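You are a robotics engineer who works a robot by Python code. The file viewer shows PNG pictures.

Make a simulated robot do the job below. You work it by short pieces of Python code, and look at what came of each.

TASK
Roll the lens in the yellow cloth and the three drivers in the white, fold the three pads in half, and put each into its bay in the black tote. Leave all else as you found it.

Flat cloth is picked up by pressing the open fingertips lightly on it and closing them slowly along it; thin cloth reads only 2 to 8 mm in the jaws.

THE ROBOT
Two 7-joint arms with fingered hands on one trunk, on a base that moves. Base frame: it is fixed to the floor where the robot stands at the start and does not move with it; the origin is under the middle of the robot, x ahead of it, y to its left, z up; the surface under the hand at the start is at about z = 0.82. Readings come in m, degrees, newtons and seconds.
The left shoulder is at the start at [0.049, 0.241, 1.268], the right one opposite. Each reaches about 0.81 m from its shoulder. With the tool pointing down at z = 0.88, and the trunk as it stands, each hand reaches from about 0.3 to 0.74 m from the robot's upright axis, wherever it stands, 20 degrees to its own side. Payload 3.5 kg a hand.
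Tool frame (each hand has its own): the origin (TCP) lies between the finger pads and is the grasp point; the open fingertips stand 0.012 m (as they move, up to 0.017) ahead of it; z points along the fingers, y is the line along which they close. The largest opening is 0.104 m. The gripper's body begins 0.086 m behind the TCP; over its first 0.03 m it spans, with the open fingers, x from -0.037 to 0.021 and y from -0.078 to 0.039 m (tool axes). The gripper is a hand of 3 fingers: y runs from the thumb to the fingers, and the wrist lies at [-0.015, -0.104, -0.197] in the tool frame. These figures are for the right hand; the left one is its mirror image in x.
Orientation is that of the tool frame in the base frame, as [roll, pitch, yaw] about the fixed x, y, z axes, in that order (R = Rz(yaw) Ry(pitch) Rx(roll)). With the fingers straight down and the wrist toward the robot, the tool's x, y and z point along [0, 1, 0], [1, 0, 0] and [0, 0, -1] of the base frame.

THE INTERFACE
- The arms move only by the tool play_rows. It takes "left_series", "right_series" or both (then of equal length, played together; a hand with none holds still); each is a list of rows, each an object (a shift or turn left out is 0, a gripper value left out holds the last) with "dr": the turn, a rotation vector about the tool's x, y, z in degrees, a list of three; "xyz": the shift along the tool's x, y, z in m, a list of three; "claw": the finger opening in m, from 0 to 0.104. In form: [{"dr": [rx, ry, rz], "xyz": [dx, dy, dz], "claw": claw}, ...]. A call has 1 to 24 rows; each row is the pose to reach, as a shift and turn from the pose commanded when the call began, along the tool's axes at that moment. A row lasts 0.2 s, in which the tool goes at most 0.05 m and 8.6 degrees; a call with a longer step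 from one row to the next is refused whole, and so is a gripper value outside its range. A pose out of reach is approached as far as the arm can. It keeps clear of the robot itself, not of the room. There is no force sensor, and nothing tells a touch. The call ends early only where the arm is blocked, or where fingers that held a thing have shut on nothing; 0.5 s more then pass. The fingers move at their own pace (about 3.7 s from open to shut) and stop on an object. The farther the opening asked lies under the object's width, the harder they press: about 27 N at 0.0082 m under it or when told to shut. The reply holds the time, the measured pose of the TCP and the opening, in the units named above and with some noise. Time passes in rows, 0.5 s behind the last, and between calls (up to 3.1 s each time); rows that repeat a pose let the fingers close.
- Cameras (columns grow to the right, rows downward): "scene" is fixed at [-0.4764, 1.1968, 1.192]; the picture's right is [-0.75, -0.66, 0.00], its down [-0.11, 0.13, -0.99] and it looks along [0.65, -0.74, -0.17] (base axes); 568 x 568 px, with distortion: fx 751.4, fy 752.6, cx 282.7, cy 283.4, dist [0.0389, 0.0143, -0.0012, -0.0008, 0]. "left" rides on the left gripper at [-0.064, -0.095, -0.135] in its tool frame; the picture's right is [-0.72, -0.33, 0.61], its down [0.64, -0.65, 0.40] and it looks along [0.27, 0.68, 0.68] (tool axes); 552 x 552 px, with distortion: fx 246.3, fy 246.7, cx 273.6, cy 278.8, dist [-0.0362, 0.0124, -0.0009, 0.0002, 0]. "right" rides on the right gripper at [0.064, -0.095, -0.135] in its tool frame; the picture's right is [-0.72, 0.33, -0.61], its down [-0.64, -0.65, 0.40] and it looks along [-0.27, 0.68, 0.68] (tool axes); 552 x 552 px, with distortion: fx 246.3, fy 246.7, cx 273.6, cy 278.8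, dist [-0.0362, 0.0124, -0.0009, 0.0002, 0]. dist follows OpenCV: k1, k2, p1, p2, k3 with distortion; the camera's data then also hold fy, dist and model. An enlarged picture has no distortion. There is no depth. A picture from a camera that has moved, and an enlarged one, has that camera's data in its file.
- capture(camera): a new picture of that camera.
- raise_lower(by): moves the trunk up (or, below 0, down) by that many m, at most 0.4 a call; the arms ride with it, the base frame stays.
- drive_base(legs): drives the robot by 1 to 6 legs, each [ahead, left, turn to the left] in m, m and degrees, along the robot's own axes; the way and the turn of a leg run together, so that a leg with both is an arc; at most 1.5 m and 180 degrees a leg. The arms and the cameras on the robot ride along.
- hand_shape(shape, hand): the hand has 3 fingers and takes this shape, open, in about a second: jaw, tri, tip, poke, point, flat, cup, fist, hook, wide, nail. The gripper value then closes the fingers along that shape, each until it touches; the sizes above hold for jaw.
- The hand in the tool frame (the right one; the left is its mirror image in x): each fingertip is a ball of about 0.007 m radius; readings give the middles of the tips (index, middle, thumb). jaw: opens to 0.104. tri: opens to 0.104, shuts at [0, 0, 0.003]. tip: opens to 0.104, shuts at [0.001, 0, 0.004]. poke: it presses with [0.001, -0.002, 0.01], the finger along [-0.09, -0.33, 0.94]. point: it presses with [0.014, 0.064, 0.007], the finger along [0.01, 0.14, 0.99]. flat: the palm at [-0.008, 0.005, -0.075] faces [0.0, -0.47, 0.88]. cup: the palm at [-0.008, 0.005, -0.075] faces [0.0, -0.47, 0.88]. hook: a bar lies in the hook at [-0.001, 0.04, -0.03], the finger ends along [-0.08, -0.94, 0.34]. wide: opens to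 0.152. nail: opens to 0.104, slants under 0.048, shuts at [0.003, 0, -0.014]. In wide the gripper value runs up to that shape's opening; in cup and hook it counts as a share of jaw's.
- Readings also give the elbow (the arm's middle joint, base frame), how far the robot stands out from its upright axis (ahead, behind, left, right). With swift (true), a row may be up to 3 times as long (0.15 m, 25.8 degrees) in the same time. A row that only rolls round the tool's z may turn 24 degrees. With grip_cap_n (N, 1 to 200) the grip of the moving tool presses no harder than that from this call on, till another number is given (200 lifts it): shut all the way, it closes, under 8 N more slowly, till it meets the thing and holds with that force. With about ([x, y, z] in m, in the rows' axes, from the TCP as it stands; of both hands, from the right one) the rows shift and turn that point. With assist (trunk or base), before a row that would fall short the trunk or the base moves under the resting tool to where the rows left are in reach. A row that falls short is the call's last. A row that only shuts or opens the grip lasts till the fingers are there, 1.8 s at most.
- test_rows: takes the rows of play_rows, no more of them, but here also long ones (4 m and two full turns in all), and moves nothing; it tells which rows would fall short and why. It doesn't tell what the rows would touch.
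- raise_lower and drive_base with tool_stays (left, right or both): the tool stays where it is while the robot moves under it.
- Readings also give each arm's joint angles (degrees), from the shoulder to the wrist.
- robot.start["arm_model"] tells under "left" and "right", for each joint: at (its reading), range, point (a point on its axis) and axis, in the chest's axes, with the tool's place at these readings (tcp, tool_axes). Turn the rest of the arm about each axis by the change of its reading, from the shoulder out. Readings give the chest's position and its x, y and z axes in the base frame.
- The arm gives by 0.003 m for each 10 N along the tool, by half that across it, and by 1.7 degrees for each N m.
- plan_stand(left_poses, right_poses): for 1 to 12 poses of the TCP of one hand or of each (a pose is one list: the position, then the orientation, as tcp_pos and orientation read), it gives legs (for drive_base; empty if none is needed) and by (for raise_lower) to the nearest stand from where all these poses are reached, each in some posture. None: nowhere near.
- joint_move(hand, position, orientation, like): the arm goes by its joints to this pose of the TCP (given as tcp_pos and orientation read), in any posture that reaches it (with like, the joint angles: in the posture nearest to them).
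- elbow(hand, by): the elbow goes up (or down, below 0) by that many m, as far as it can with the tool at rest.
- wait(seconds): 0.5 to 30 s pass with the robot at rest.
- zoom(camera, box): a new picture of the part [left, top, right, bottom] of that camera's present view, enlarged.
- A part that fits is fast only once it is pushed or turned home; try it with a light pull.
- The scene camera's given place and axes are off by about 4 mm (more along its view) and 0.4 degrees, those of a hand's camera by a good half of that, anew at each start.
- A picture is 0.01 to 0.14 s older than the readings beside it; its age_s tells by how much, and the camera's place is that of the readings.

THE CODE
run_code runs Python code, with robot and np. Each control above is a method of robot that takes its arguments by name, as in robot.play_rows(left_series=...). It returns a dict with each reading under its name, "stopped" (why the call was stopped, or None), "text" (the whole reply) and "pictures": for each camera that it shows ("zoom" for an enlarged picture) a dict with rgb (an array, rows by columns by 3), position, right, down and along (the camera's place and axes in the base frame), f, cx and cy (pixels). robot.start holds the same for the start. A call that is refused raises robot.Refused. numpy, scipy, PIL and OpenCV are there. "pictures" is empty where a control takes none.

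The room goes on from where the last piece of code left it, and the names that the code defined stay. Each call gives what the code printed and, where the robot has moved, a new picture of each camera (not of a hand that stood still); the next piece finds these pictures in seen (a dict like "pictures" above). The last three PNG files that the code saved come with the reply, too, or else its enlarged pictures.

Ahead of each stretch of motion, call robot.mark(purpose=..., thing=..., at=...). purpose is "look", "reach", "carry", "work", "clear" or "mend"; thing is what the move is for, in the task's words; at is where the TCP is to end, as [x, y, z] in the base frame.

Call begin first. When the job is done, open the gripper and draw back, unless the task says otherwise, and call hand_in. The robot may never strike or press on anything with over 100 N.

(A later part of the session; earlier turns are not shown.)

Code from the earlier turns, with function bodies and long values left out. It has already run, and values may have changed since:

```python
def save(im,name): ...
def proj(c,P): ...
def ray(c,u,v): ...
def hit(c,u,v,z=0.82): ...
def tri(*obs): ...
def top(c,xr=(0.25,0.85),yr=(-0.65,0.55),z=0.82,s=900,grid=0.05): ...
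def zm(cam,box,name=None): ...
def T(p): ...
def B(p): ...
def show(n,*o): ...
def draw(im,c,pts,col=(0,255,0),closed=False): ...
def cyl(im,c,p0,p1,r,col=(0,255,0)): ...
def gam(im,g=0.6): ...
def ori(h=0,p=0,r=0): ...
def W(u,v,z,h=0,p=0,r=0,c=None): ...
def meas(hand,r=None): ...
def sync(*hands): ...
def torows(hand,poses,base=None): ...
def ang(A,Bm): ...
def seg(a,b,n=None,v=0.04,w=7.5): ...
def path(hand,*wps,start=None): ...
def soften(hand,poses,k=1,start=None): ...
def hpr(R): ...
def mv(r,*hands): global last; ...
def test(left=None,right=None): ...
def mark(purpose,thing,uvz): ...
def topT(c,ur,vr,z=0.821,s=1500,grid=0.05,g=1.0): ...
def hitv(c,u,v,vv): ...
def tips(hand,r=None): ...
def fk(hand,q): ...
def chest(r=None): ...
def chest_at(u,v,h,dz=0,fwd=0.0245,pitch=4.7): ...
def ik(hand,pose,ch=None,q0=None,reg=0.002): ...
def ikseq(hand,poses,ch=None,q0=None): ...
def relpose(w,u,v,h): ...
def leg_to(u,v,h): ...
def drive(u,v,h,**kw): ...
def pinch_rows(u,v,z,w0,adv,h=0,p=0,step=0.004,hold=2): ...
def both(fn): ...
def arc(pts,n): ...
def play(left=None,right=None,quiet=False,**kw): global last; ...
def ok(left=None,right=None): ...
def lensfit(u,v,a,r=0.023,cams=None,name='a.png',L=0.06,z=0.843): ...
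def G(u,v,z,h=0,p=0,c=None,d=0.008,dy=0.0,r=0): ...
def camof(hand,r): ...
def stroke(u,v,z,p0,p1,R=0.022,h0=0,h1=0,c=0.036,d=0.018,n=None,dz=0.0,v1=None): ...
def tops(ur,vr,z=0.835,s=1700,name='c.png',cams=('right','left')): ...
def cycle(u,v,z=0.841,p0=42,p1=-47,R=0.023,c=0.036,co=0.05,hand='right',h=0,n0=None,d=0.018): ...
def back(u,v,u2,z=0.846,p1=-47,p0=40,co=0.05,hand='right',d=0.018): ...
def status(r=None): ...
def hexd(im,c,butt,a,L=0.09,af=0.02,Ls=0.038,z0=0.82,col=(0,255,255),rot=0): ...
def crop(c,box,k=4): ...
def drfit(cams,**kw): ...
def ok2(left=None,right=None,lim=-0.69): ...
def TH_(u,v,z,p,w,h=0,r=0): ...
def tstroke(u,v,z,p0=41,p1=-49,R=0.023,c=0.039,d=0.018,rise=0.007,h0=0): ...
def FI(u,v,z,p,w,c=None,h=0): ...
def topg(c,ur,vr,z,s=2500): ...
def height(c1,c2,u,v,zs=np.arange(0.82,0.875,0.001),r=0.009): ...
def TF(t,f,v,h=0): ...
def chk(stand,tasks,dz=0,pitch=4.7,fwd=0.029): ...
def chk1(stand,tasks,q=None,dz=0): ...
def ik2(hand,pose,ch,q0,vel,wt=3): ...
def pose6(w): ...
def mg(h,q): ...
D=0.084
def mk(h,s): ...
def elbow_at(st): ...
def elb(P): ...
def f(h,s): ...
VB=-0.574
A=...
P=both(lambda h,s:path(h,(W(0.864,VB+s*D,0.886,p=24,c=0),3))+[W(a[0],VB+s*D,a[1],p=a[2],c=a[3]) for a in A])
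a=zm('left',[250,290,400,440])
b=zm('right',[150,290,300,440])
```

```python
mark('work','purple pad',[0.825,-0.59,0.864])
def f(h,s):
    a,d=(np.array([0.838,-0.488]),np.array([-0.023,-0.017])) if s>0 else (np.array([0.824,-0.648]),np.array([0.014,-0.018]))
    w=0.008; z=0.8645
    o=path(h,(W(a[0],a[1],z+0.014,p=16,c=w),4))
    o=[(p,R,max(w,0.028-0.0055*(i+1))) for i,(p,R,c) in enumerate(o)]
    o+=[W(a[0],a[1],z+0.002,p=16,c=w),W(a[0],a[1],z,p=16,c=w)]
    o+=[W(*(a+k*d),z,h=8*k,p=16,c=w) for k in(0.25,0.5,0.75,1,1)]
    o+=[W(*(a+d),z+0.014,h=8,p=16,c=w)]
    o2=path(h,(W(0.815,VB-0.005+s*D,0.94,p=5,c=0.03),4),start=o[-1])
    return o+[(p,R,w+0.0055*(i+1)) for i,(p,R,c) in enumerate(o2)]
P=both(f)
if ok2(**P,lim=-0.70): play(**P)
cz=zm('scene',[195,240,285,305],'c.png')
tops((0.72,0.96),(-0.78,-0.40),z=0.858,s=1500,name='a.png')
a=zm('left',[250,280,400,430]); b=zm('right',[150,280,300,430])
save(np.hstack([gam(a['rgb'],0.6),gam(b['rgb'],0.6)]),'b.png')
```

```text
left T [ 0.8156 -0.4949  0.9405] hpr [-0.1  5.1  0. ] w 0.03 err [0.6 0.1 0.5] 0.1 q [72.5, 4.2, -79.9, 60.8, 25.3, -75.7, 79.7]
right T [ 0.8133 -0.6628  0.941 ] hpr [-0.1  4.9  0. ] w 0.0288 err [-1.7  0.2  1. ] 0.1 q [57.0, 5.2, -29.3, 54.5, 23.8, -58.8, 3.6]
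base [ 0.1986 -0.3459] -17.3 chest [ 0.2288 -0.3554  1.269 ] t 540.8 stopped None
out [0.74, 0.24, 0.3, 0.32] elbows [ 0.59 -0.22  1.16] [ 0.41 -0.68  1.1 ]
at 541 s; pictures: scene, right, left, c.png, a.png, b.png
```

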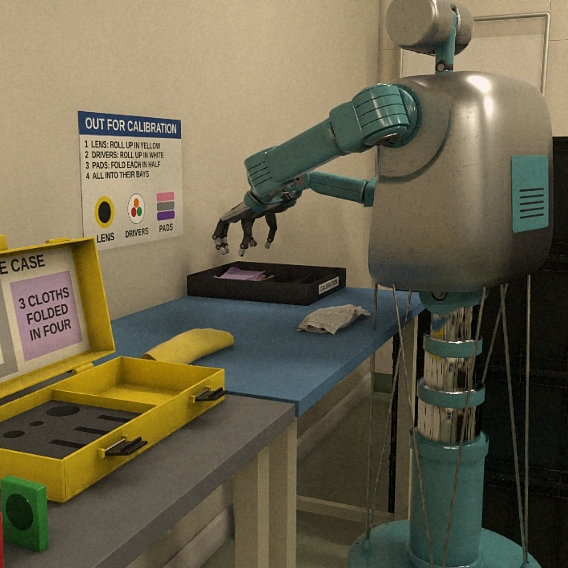

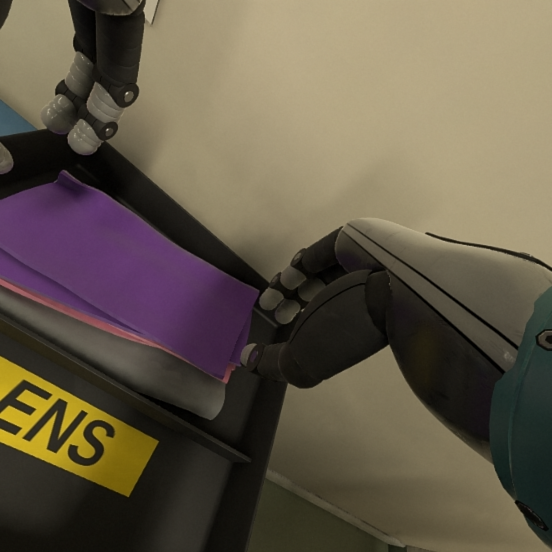

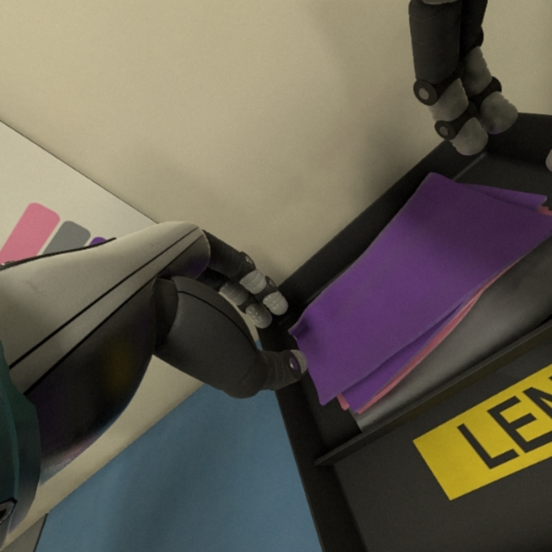

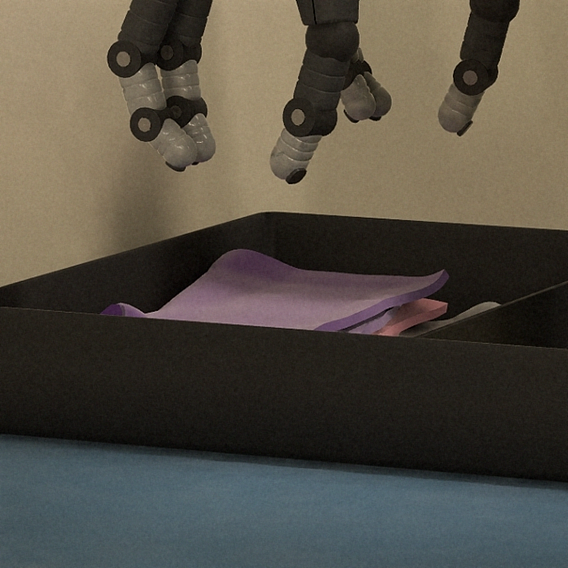

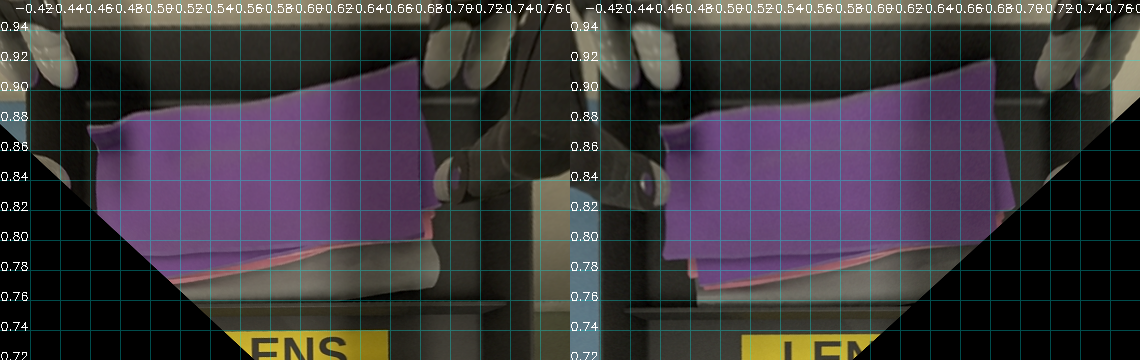

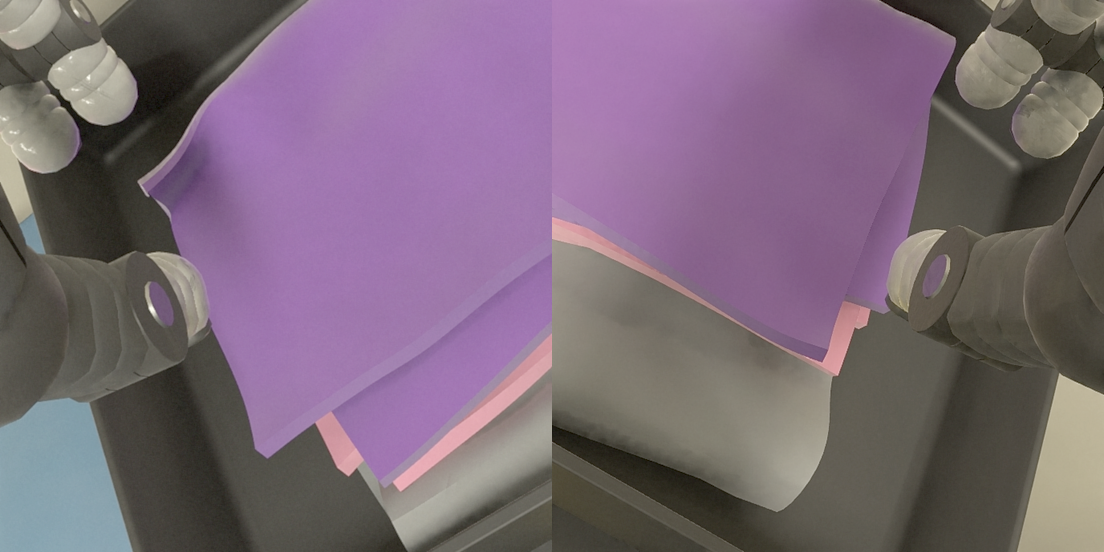

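```python
mark('work','purple pad',[0.805,-0.495,0.864])
v=-0.496; z=0.8595; t=(0.795,z)
o=path('left',(TF((0.795,z+0.016),(0.840,z+0.016),v),3))+[TF((0.795,z+0.004),(0.840,z+0.004),v),TF(t,(0.840,z),v)]
o+=[TF(t,(u,z),v) for u in(0.835,0.830,0.825,0.820,0.817,0.817)]
o+=[TF((0.794,z+0.004),(0.816,z+0.001),v),TF((0.790,z+0.010),(0.813,z+0.004),v),TF((0.786,z+0.022),(0.812,z+0.017),v)]
o+=path('left',(W(0.81,VB-0.005+D,0.94,p=3,c=0.03),4),start=o[-1])
if ok(left=o): play(left=o)
cz=zm('scene',[195,240,285,305],'c.png')
tops((0.72,0.96),(-0.78,-0.40),z=0.858,s=1500,name='a.png')
a=zm('left',[250,280,400,430]); b=zm('right',[150,280,300,430])
save(np.hstack([gam(a['rgb'],0.6),gam(b['rgb'],0.6)]),'b.png')
```

```text
left T [ 0.8101 -0.4947  0.9412] hpr [-0.1  3.1  0. ] w 0.03 err [0.1 0.3 1.2] 0.1 q [75.9, 4.7, -85.3, 61.0, 32.1, -74.8, 81.8]
right T [ 0.8135 -0.6629  0.9406] hpr [-0.1  4.9  0.1] w 0.0288 err [-1.5  0.1  0.6] 0.2 q [57.0, 5.2, -29.3, 54.2, 23.9, -58.6, 3.5]
base [ 0.1986 -0.3459] -17.3 chest [ 0.2286 -0.3555  1.2693] t 544.8 stopped None
out [0.74, 0.24, 0.3, 0.32] elbows [ 0.59 -0.22  1.17] [ 0.41 -0.68  1.1 ]
at 545 s; pictures: scene, left, c.png, a.png, b.png
```

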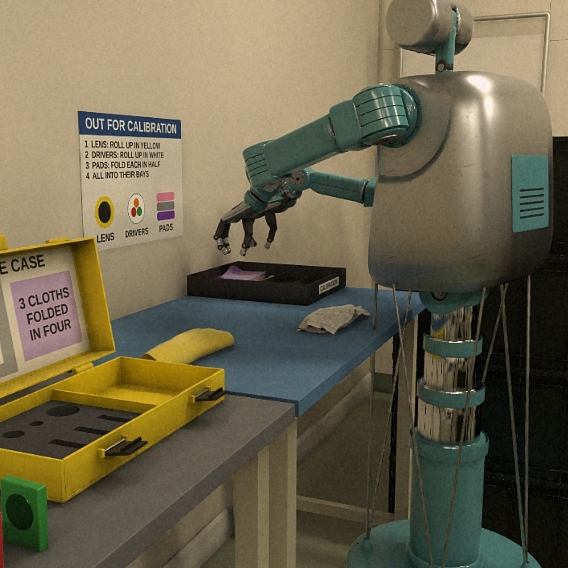

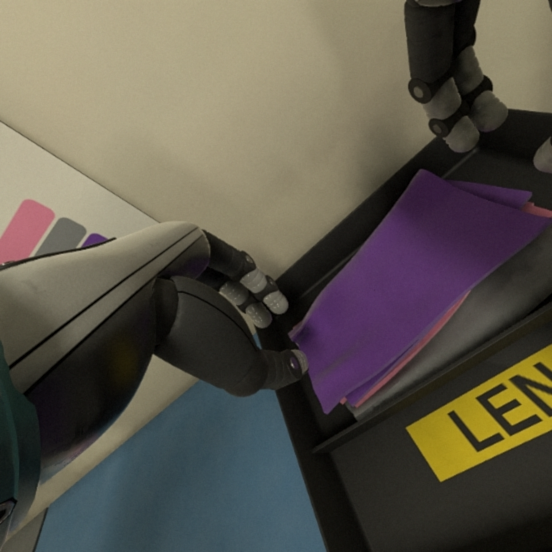

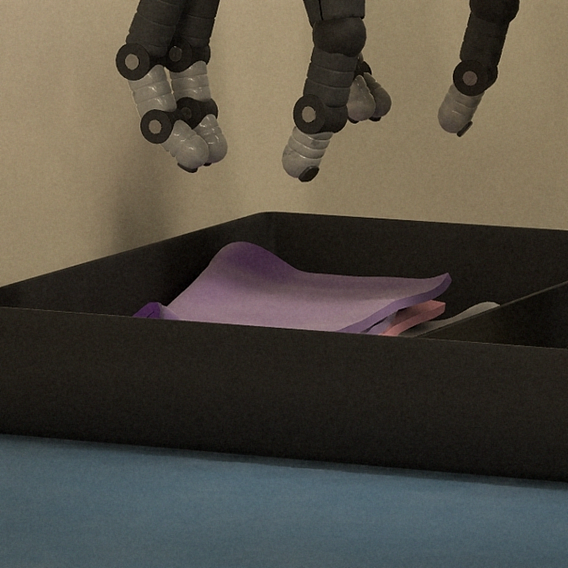

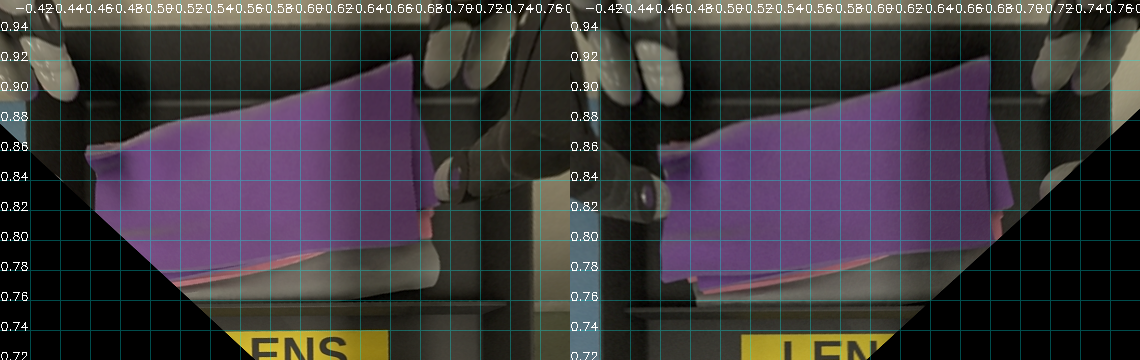

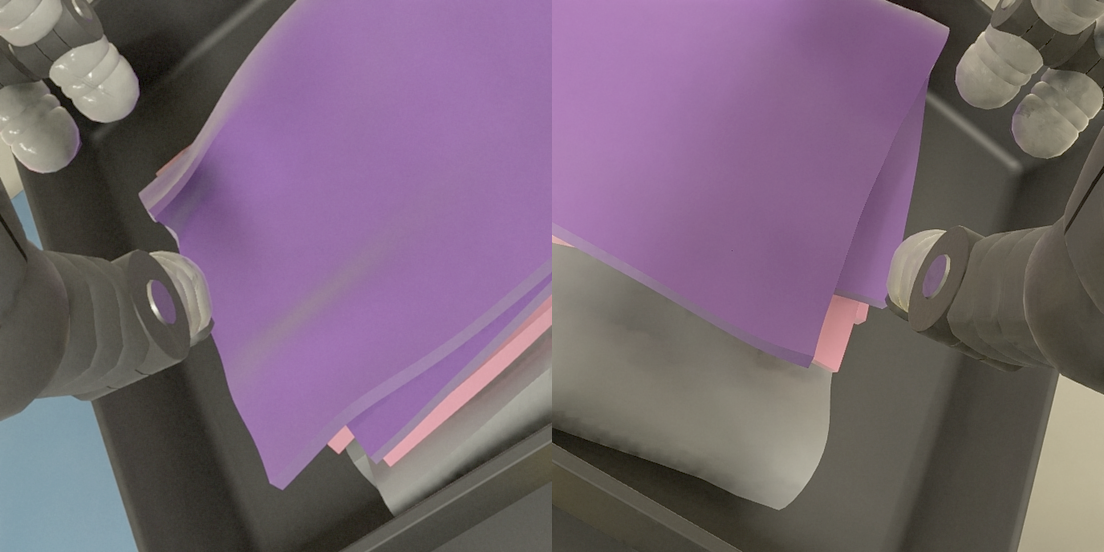

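```python
sz=zm('scene',[235,262,280,292]); save(gam(sz['rgb'],0.7),'c.png')
rz=zm('right',[185,325,265,405]); lz=zm('left',[480,165,552,237])
save(np.hstack([gam(rz['rgb'],0.6),gam(lz['rgb'],0.6)]),'b.png')
```

```text
at 545 s; pictures: c.png, b.png
```

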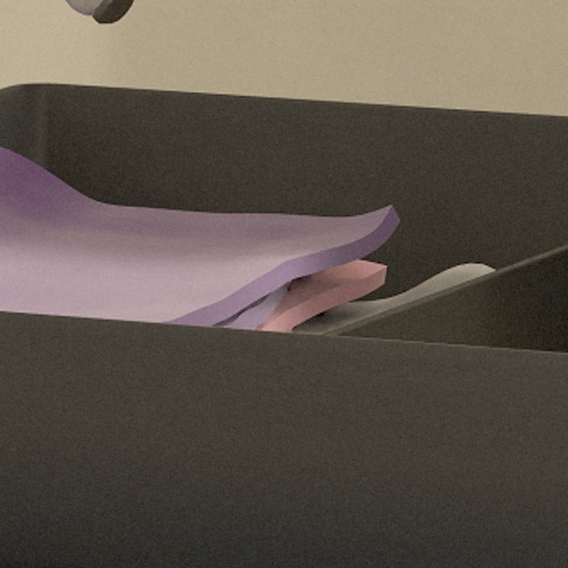

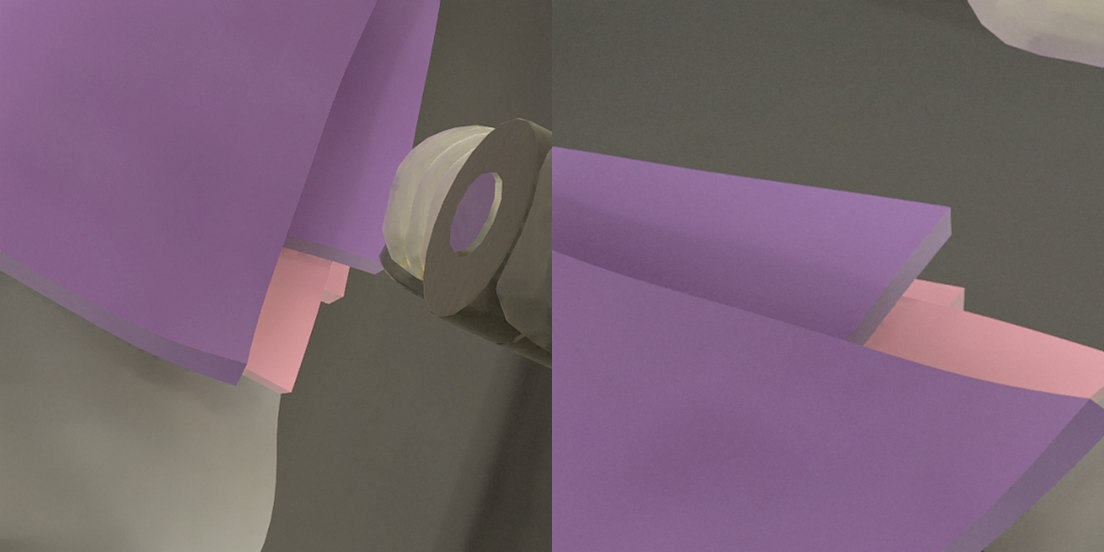

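```python
for n,o in dict(purple_top=[(rz,247,363),(lz,1090-552,399)],purple_bot=[(rz,383,263),(lz,950-552,207)],pink_bot=[(rz,343,296),(lz,964-552,288)],purple_top_s=[(rz,247,363),(sz,393,205)],pink_top_s=[(rz,292,392),(sz,387,265)]).items():
    P_,e=tri(*o); print(n,np.round(T(P_),4),e)
```

```text
purple_top [ 0.794  -0.6741  0.8741] [0.001, 0.001]
purple_bot [ 0.8168 -0.6866  0.8722] [0.0006, 0.0006]
pink_bot [ 0.8185 -0.6907  0.8548] [0.0009, 0.0009]
purple_top_s [ 0.8026 -0.6776  0.8641] [0.0029, 0.0029]
pink_top_s [ 0.8105 -0.6921  0.8476] [0.0031, 0.0031]
at 545 s; pictures: none, as the robot has not moved
```

```python
mark('work','purple pad',[0.82,-0.658,0.865])
v=-0.657
o=path('right',(TF((0.784,0.876),(0.826,0.880),v),3))+[TF((0.784,0.863),(0.826,0.868),v),TF((0.784,0.857),(0.826,0.8625),v)]
o+=[TF((u,z),(0.826,0.8625),v) for u,z in[(0.789,0.857),(0.794,0.857),(0.799,0.8575),(0.804,0.858),(0.809,0.859)]]
e=W(0.818,v,0.8645,p=13,c=0); o+=[e,e,W(0.819,v-0.001,0.872,p=13,c=0),W(0.821,v-0.003,0.882,p=13,c=0)]
if ok2(right=o,lim=-0.70): play(right=o,grip_cap_n=25)
cz=zm('scene',[215,245,285,300],'c.png')
tops((0.72,0.96),(-0.78,-0.40),z=0.858,s=1500,name='a.png')
a=zm('left',[412,110,552,250]); b=zm('right',[180,270,320,410])
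save(np.hstack([gam(a['rgb'],0.6),gam(b['rgb'],0.6)]),'b.png')
```

```text
left T [ 0.81   -0.4947  0.9406] hpr [-0.1  3.   0. ] w 0.03 err [-0.   0.3  0.6] 0.1 q [75.9, 4.6, -85.3, 60.8, 32.2, -74.8, 81.6]
right T [ 0.8197 -0.66    0.8828] hpr [ 0.  13.1 -0.1] w 0.0034 err [-1.3  0.   0.8] 0.1 q [50.1, 4.6, -29.2, 50.6, 21.5, -40.8, 2.3]
base [ 0.1986 -0.3459] -17.3 chest [ 0.2286 -0.3555  1.2693] t 548.1 stopped None
out [0.73, 0.24, 0.3, 0.32] elbows [ 0.59 -0.22  1.17] [ 0.39 -0.67  1.07]
at 548 s; pictures: scene, right, c.png, a.png, b.png
```

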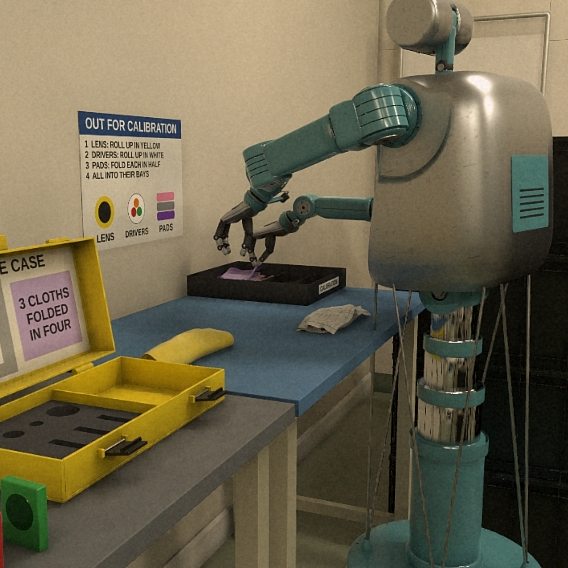

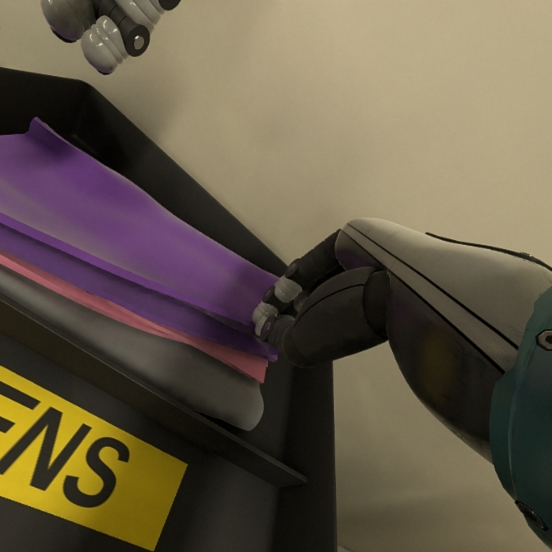

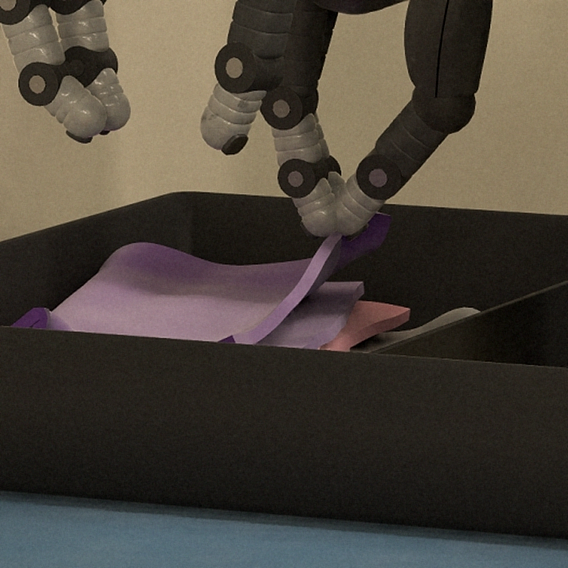

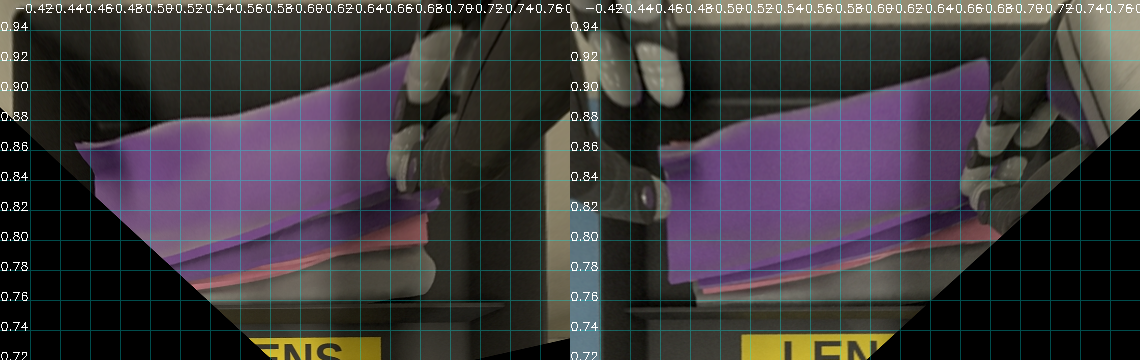

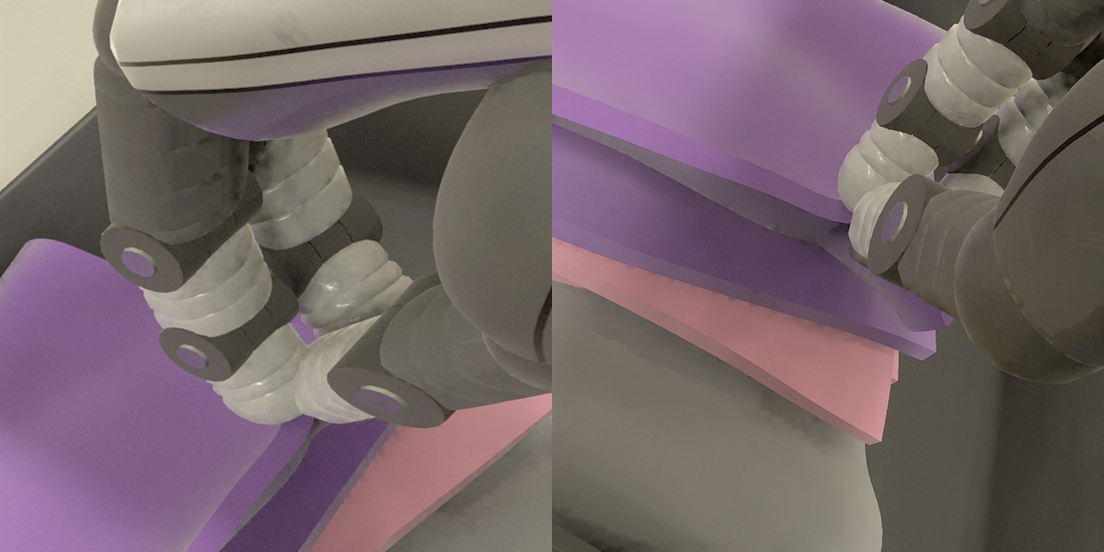

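```python
o=[W(0.827,-0.665,0.888,h=2,p=13,c=0),W(0.832,-0.671,0.889,h=5,p=14,c=0),W(0.832,-0.676,0.882,h=7,p=15,c=0),W(0.829,-0.676,0.871,h=7,p=16,c=0)]
if ok2(right=o,lim=-0.70): play(right=o)
cz=zm('scene',[215,245,285,300],'c.png')
tops((0.72,0.96),(-0.78,-0.40),z=0.858,s=1500,name='a.png')
```

```text
left T [ 0.81   -0.4947  0.9406] hpr [-0.1  3.   0. ] w 0.03 err [-0.   0.3  0.6] 0.1 q [75.9, 4.6, -85.3, 60.8, 32.2, -74.8, 81.6]
right T [ 0.8276 -0.6764  0.8716] hpr [ 7.  16.  -0.1] w 0.0001 err [-1.4 -0.4  0.6] 0.1 q [53.6, 5.6, -29.2, 39.5, 41.4, -32.4, -20.5]
base [ 0.1986 -0.3459] -17.3 chest [ 0.2286 -0.3555  1.2693] t 549.5 stopped None
out [0.74, 0.24, 0.3, 0.32] elbows [ 0.59 -0.22  1.17] [ 0.4  -0.68  1.09]
at 550 s; pictures: scene, right, c.png, a.png
```

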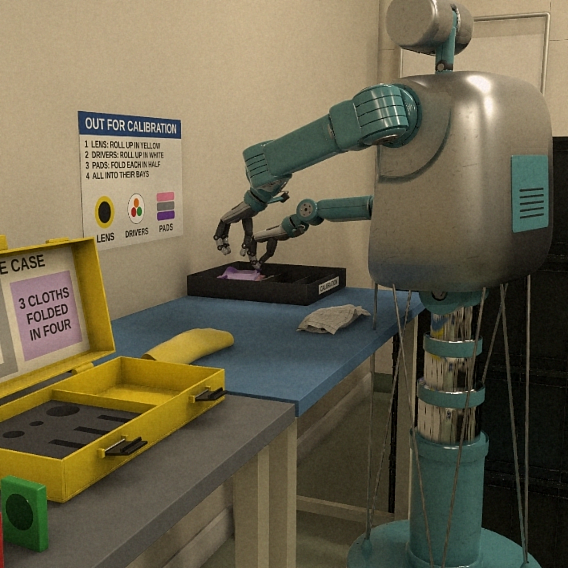

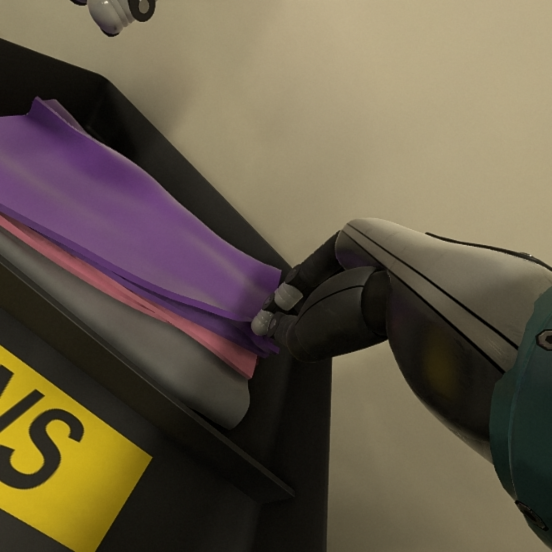

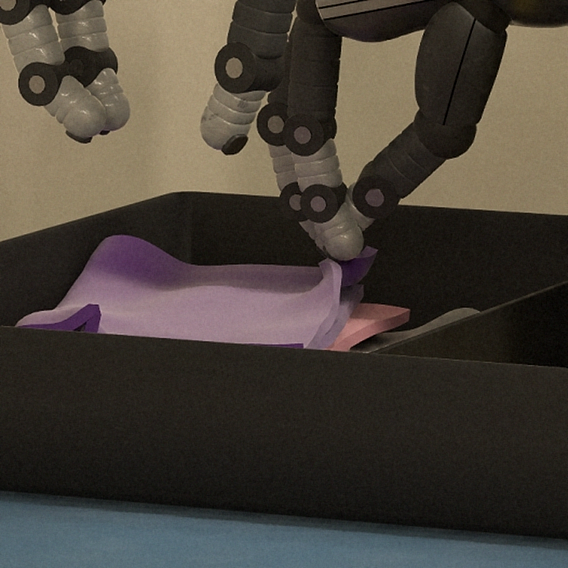

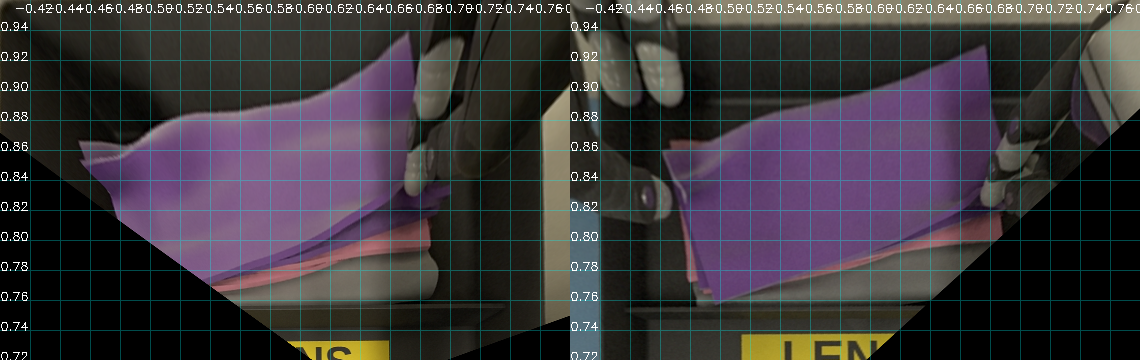

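```python
mark('clear','purple pad',[0.81,VB-D,0.94])
o=[W(0.826,-0.676,0.870,h=7,p=14,c=0.012),W(0.824,-0.676,0.870,h=7,p=12,c=0.016),W(0.822,-0.676,0.872,h=7,p=10,c=0.021),W(0.820,-0.675,0.882,h=6,p=8,c=0.026)]
o+=path('right',(W(0.81,VB-0.005-D,0.94,p=3,c=0.03),3),start=o[-1])
if ok2(right=o,lim=-0.70): play(right=o)
cz=zm('scene',[195,240,285,305],'c.png')
tops((0.72,0.96),(-0.78,-0.40),z=0.858,s=1500,name='a.png')
a=zm('left',[260,290,410,440]); b=zm('right',[150,270,300,420])
save(np.hstack([gam(a['rgb'],0.6),gam(b['rgb'],0.6)]),'b.png')
```

```text
left T [ 0.8099 -0.4947  0.9407] hpr [-0.1  3.   0. ] w 0.03 err [-0.1  0.3  0.7] 0.1 q [75.9, 4.6, -85.2, 60.9, 32.3, -74.9, 81.6]
right T [ 0.8079 -0.6636  0.9404] hpr [-0.   3.1  0. ] w 0.0291 err [-2.1 -0.6  0.4] 0.1 q [58.5, 7.2, -33.9, 54.5, 27.4, -60.0, 5.8]
base [ 0.1986 -0.3459] -17.3 chest [ 0.2286 -0.3555  1.2688] t 551.3 stopped None
out [0.74, 0.24, 0.3, 0.34] elbows [ 0.59 -0.22  1.17] [ 0.41 -0.69  1.11]
at 551 s; pictures: scene, right, c.png, a.png, b.png
```

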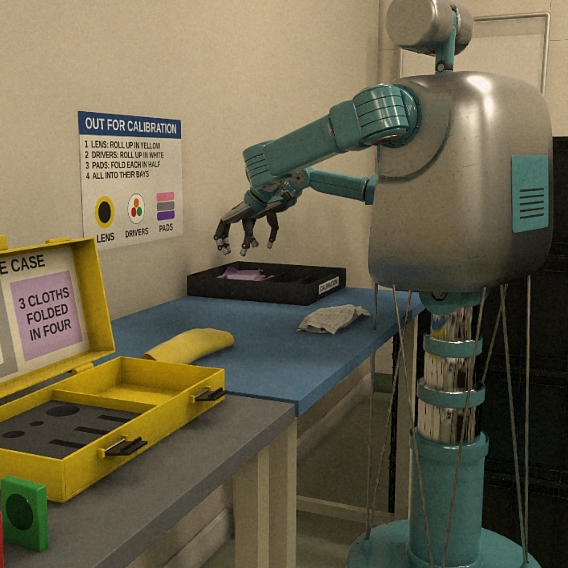

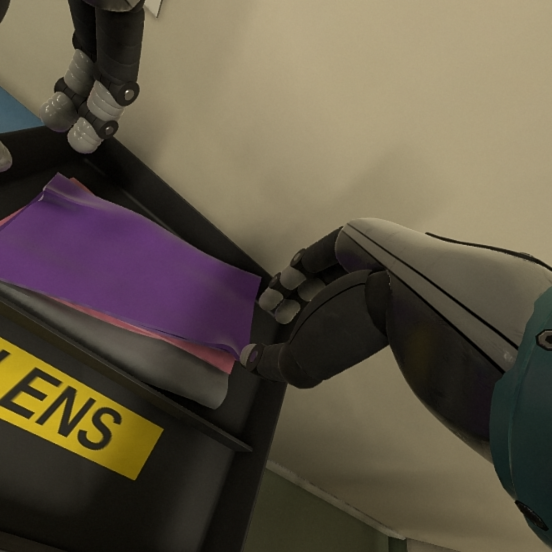

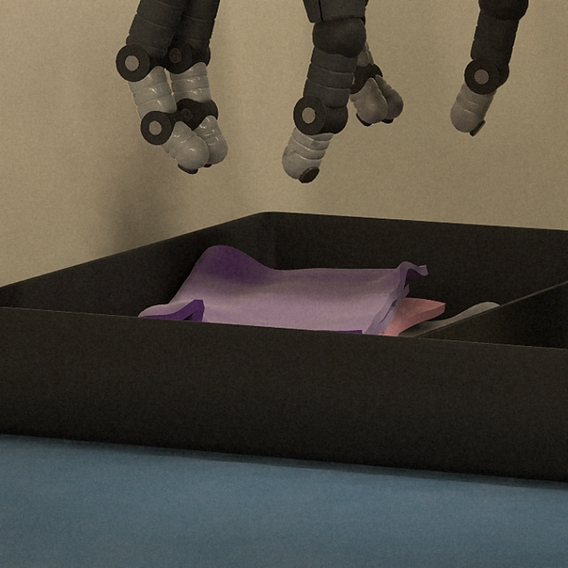

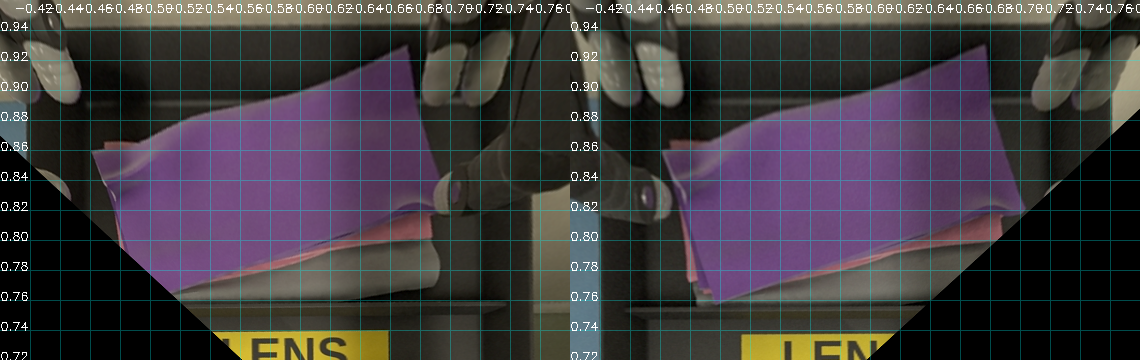

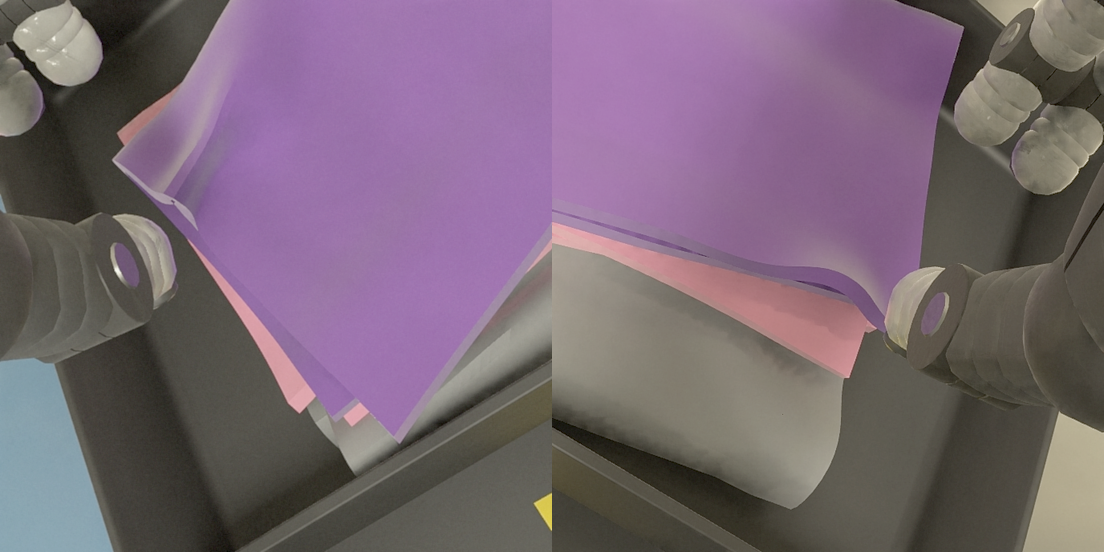

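```python
VW=-0.29; DW=0.0955
mark('reach','drivers roll',[0.49,VW,0.90])
ST3=(0.025,-0.335,-17.3)
chk(ST3,[('above',0.49,VW,0.90,0,DW),('pinch',0.497,VW,0.832,-1,DW),('lift',0.50,VW,0.99,5,DW),('over',0.625,-0.578,0.99,10,DW),('lay',0.645,-0.578,0.862,15,DW)])
drive(*ST3); sync('left','right')
P=both(lambda h,s: soften(h,path(h,(W(0.545,-0.42+s*0.09,0.935,p=1,c=0.034),5),(W(0.50,VW-0.02+s*DW,0.92,p=0,c=0.036),3),(W(0.49,VW+s*DW,0.895,p=-1,c=0.036),2))))
print(elb(P['right']))
if ok2(**P,lim=-0.70):
    play(**P)
    tops((0.37,0.57),(-0.45,-0.13),z=0.828,s=1750,name='a.png')
    cz=zm('scene',[285,280,380,350],'c.png')
```

```text
above: l e0.000/0 el[0.35 0.08 1.18] bend129 m15 | r e0.000/0 el[ 0.18 -0.57  1.02] bend88 m15 | 
pinch: l e0.000/0 el[0.35 0.07 1.15] bend117 m27 | r e0.000/0 el[ 0.17 -0.56  1.02] bend75 m15 | 
lift: l e0.000/0 el[0.35 0.1  1.21] bend139 m5 | r e0.000/0 el[ 0.2  -0.57  1.04] bend97 m13 | 
over: l e0.000/0 el[ 0.43 -0.2   1.19] bend73 m31 | r e0.000/0 el[ 0.22 -0.7   1.09] bend69 m35 | 
lay: l e0.000/0 el[ 0.39 -0.23  1.13] bend50 m23 | r e0.000/0 el[ 0.22 -0.67  1.08] bend43 m29 | 
leg [-0.16901905211842133, -0.04121667821328945, -6.66133814775094e-16]
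left T [ 0.6348 -0.4806  0.941 ] hpr [0. 3. 0.] w 0.03 err [0. 0. 0.] 0.0 q [75.9, 4.6, -85.2, 60.9, 32.3, -74.9, 81.6]
right T [ 0.6334 -0.6486  0.9408] hpr [0.2 3.1 0.1] w 0.0291 err [0. 0. 0.] 0.0 q [58.5, 7.1, -33.8, 54.4, 27.5, -59.9, 5.7]
base [ 0.0287 -0.3312] -17.1 chest [ 0.0531 -0.3425  1.2688] t 553.1 stopped None
out [0.74, 0.24, 0.3, 0.33] elbows [ 0.42 -0.21  1.17] [ 0.24 -0.67  1.11]
[(-0.672, 63, np.float64(0.0)), (-0.667, 71, np.float64(0.0)), (-0.659, 77, np.float64(0.0)), (-0.65, 82, np.float64(0.0)), (-0.638, 86, np.float64(0.0)), (-0.622, 88, np.float64(0.0)), (-0.603, 89, np.float64(0.0)), (-0.587, 89, np.float64(0.0)), (-0.577, 88, np.float64(0.0)), (-0.571, 86, np.float64(0.0))]
left T [ 0.4901 -0.1946  0.8948] hpr [-0.1 -0.6  0. ] w 0.036 err [ 0.1 -0.1 -0.2] 0.4 q [61.7, 63.0, -91.8, 128.3, 20.6, -76.7, 96.2]
right T [ 0.4903 -0.3859  0.8949] hpr [ 0.3 -0.9  0. ] w 0.0358 err [ 0.3 -0.4 -0.1] 0.3 q [45.4, -1.2, -65.0, 87.1, 9.2, -81.3, 50.3]
base [ 0.0282 -0.3311] -17.1 chest [ 0.0533 -0.3423  1.2683] t 556.2 stopped None
out [0.52, 0.24, 0.56, 0.3] elbows [0.35 0.08 1.18] [ 0.21 -0.61  1.05]
at 556 s; pictures: scene, right, left, a.png, c.png
```

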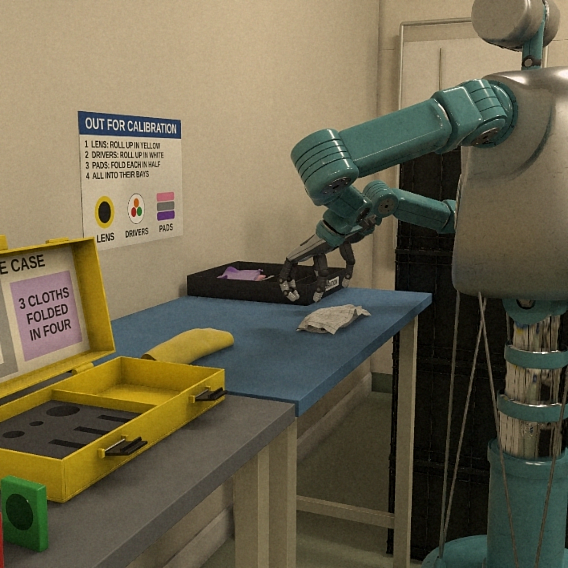

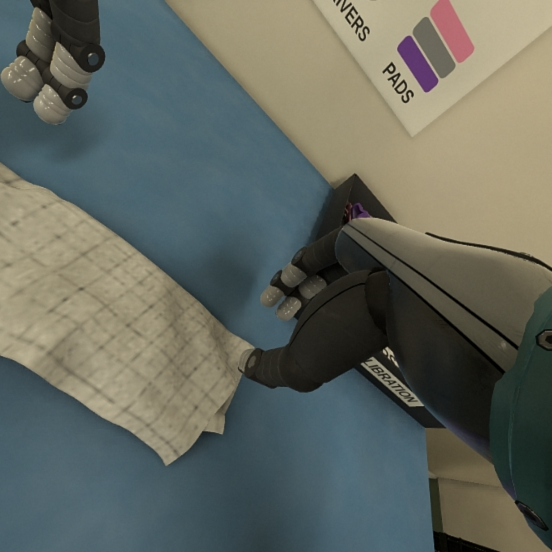

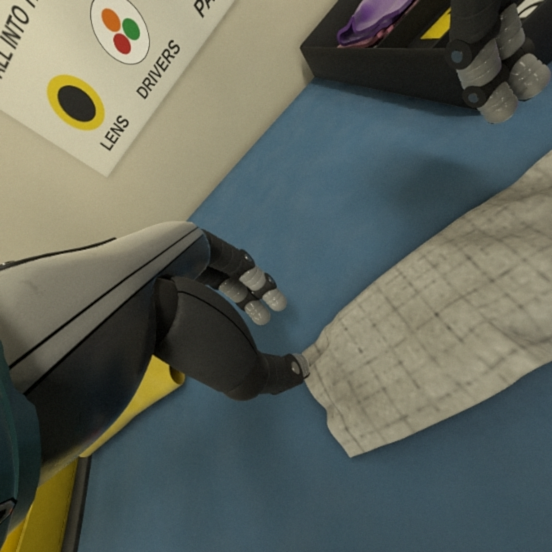

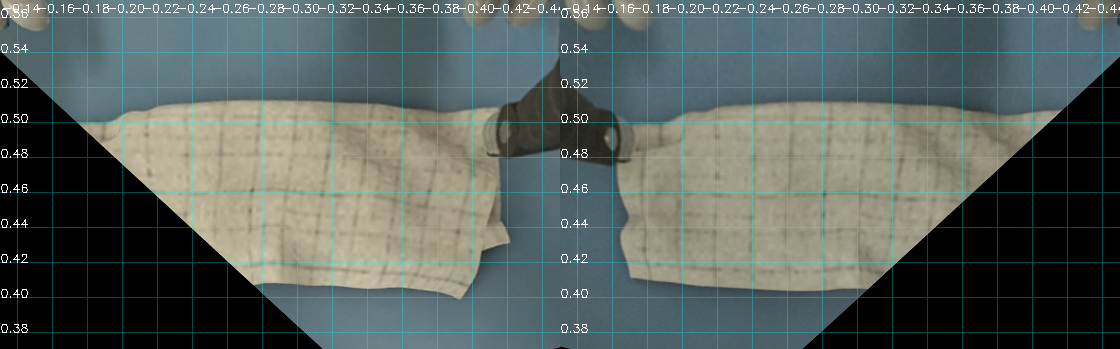

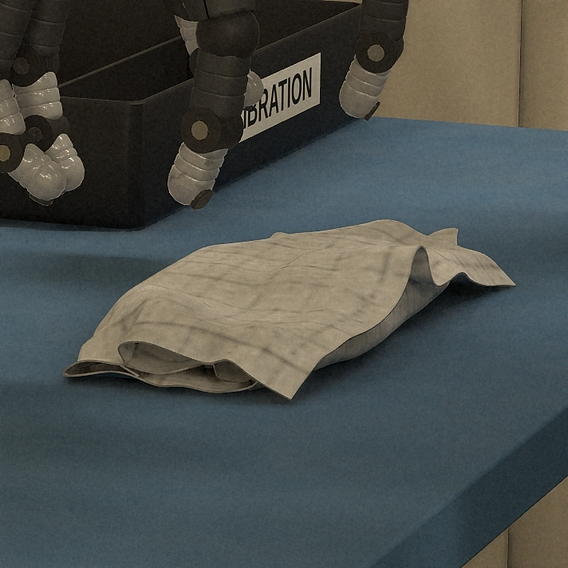

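```python
cz=zm('scene',[292,312,342,342]); save(gam(cz['rgb'],0.7),'c.png')
a=zm('left',[280,330,410,460]); b=zm('right',[140,335,270,465])
save(np.hstack([a['rgb'],b['rgb']]),'b.png')
for u in(0.43,0.45,0.47,0.49,0.50): print(u,np.round(proj(cz,B([u,-0.168,0.825]))))
```

```text
0.43 [424. 359.]
0.45 [322. 350.]
0.47 [221. 340.]
0.49 [122. 330.]
0.5 [ 72. 325.]
at 556 s; pictures: c.png, b.png
```

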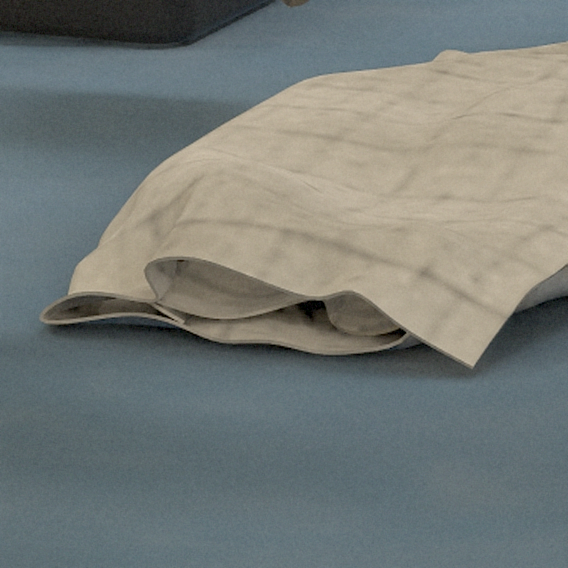

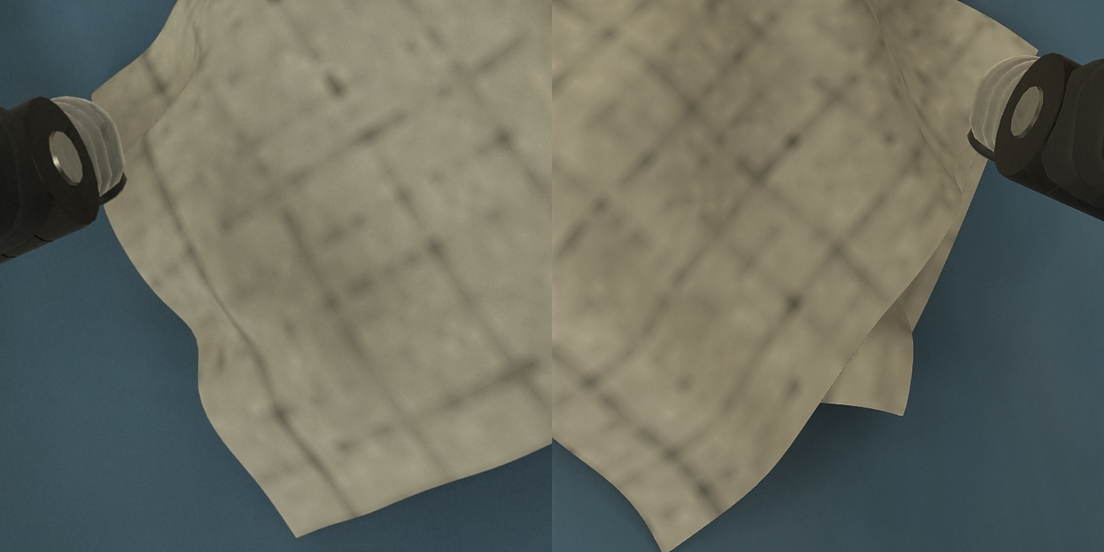

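```python
def f(h,s):
    v=VW+s*DW
    t0,f0,uc=((0.451,0.829),(0.512,0.8275),0.480) if s>0 else ((0.456,0.829),(0.518,0.8275),0.485)
    up=lambda p,d:(p[0],p[1]+d)
    o=path(h,(TF(up(t0,0.018),up(f0,0.018),v),3),(TF(t0,f0,v),2))
    t1,f1=(uc-0.0076,0.8285),(uc+0.0076,0.8275)
    for k in np.linspace(0,1,10)[1:]:
        o.append(TF(np.array(t0)*(1-k)+np.array(t1)*k,np.array(f0)*(1-k)+np.array(f1)*k,v))
    e=W(uc,v,0.8315,p=-1,c=0)
    return o+[e,e]+[W(uc,v-s*d,z,p=-1,c=0) for z,d in[(0.838,0.0005),(0.848,0.001),(0.86,0.002),(0.875,0.002)]]
P=both(f)
if ok2(**P,lim=-0.70):
    play(**P,grip_cap_n=25)
    cz=zm('scene',[290,280,370,350],'c.png')
    a=zm('left',[200,220,420,440]); b=zm('right',[130,220,350,440])
    save(np.hstack([a['rgb'],b['rgb']]),'b.png')
```

```text
left T [ 0.4795 -0.1961  0.8744] hpr [-0.1 -1.1 -0.1] w 0.0042 err [-0.5  0.4 -0.6] 0.2 q [58.5, 61.7, -92.7, 127.1, 17.1, -75.9, 98.3]
right T [ 0.4854 -0.3836  0.8748] hpr [ 0.3 -0.9  0. ] w 0.0059 err [ 0.4 -0.1 -0.2] 0.3 q [43.6, -1.0, -66.3, 85.5, 7.5, -78.7, 51.3]
base [ 0.0282 -0.3311] -17.1 chest [ 0.0534 -0.3422  1.2688] t 562.3 stopped None
out [0.51, 0.24, 0.55, 0.3] elbows [0.35 0.08 1.17] [ 0.2  -0.61  1.04]
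at 563 s; pictures: scene, right, left, c.png, b.png
```

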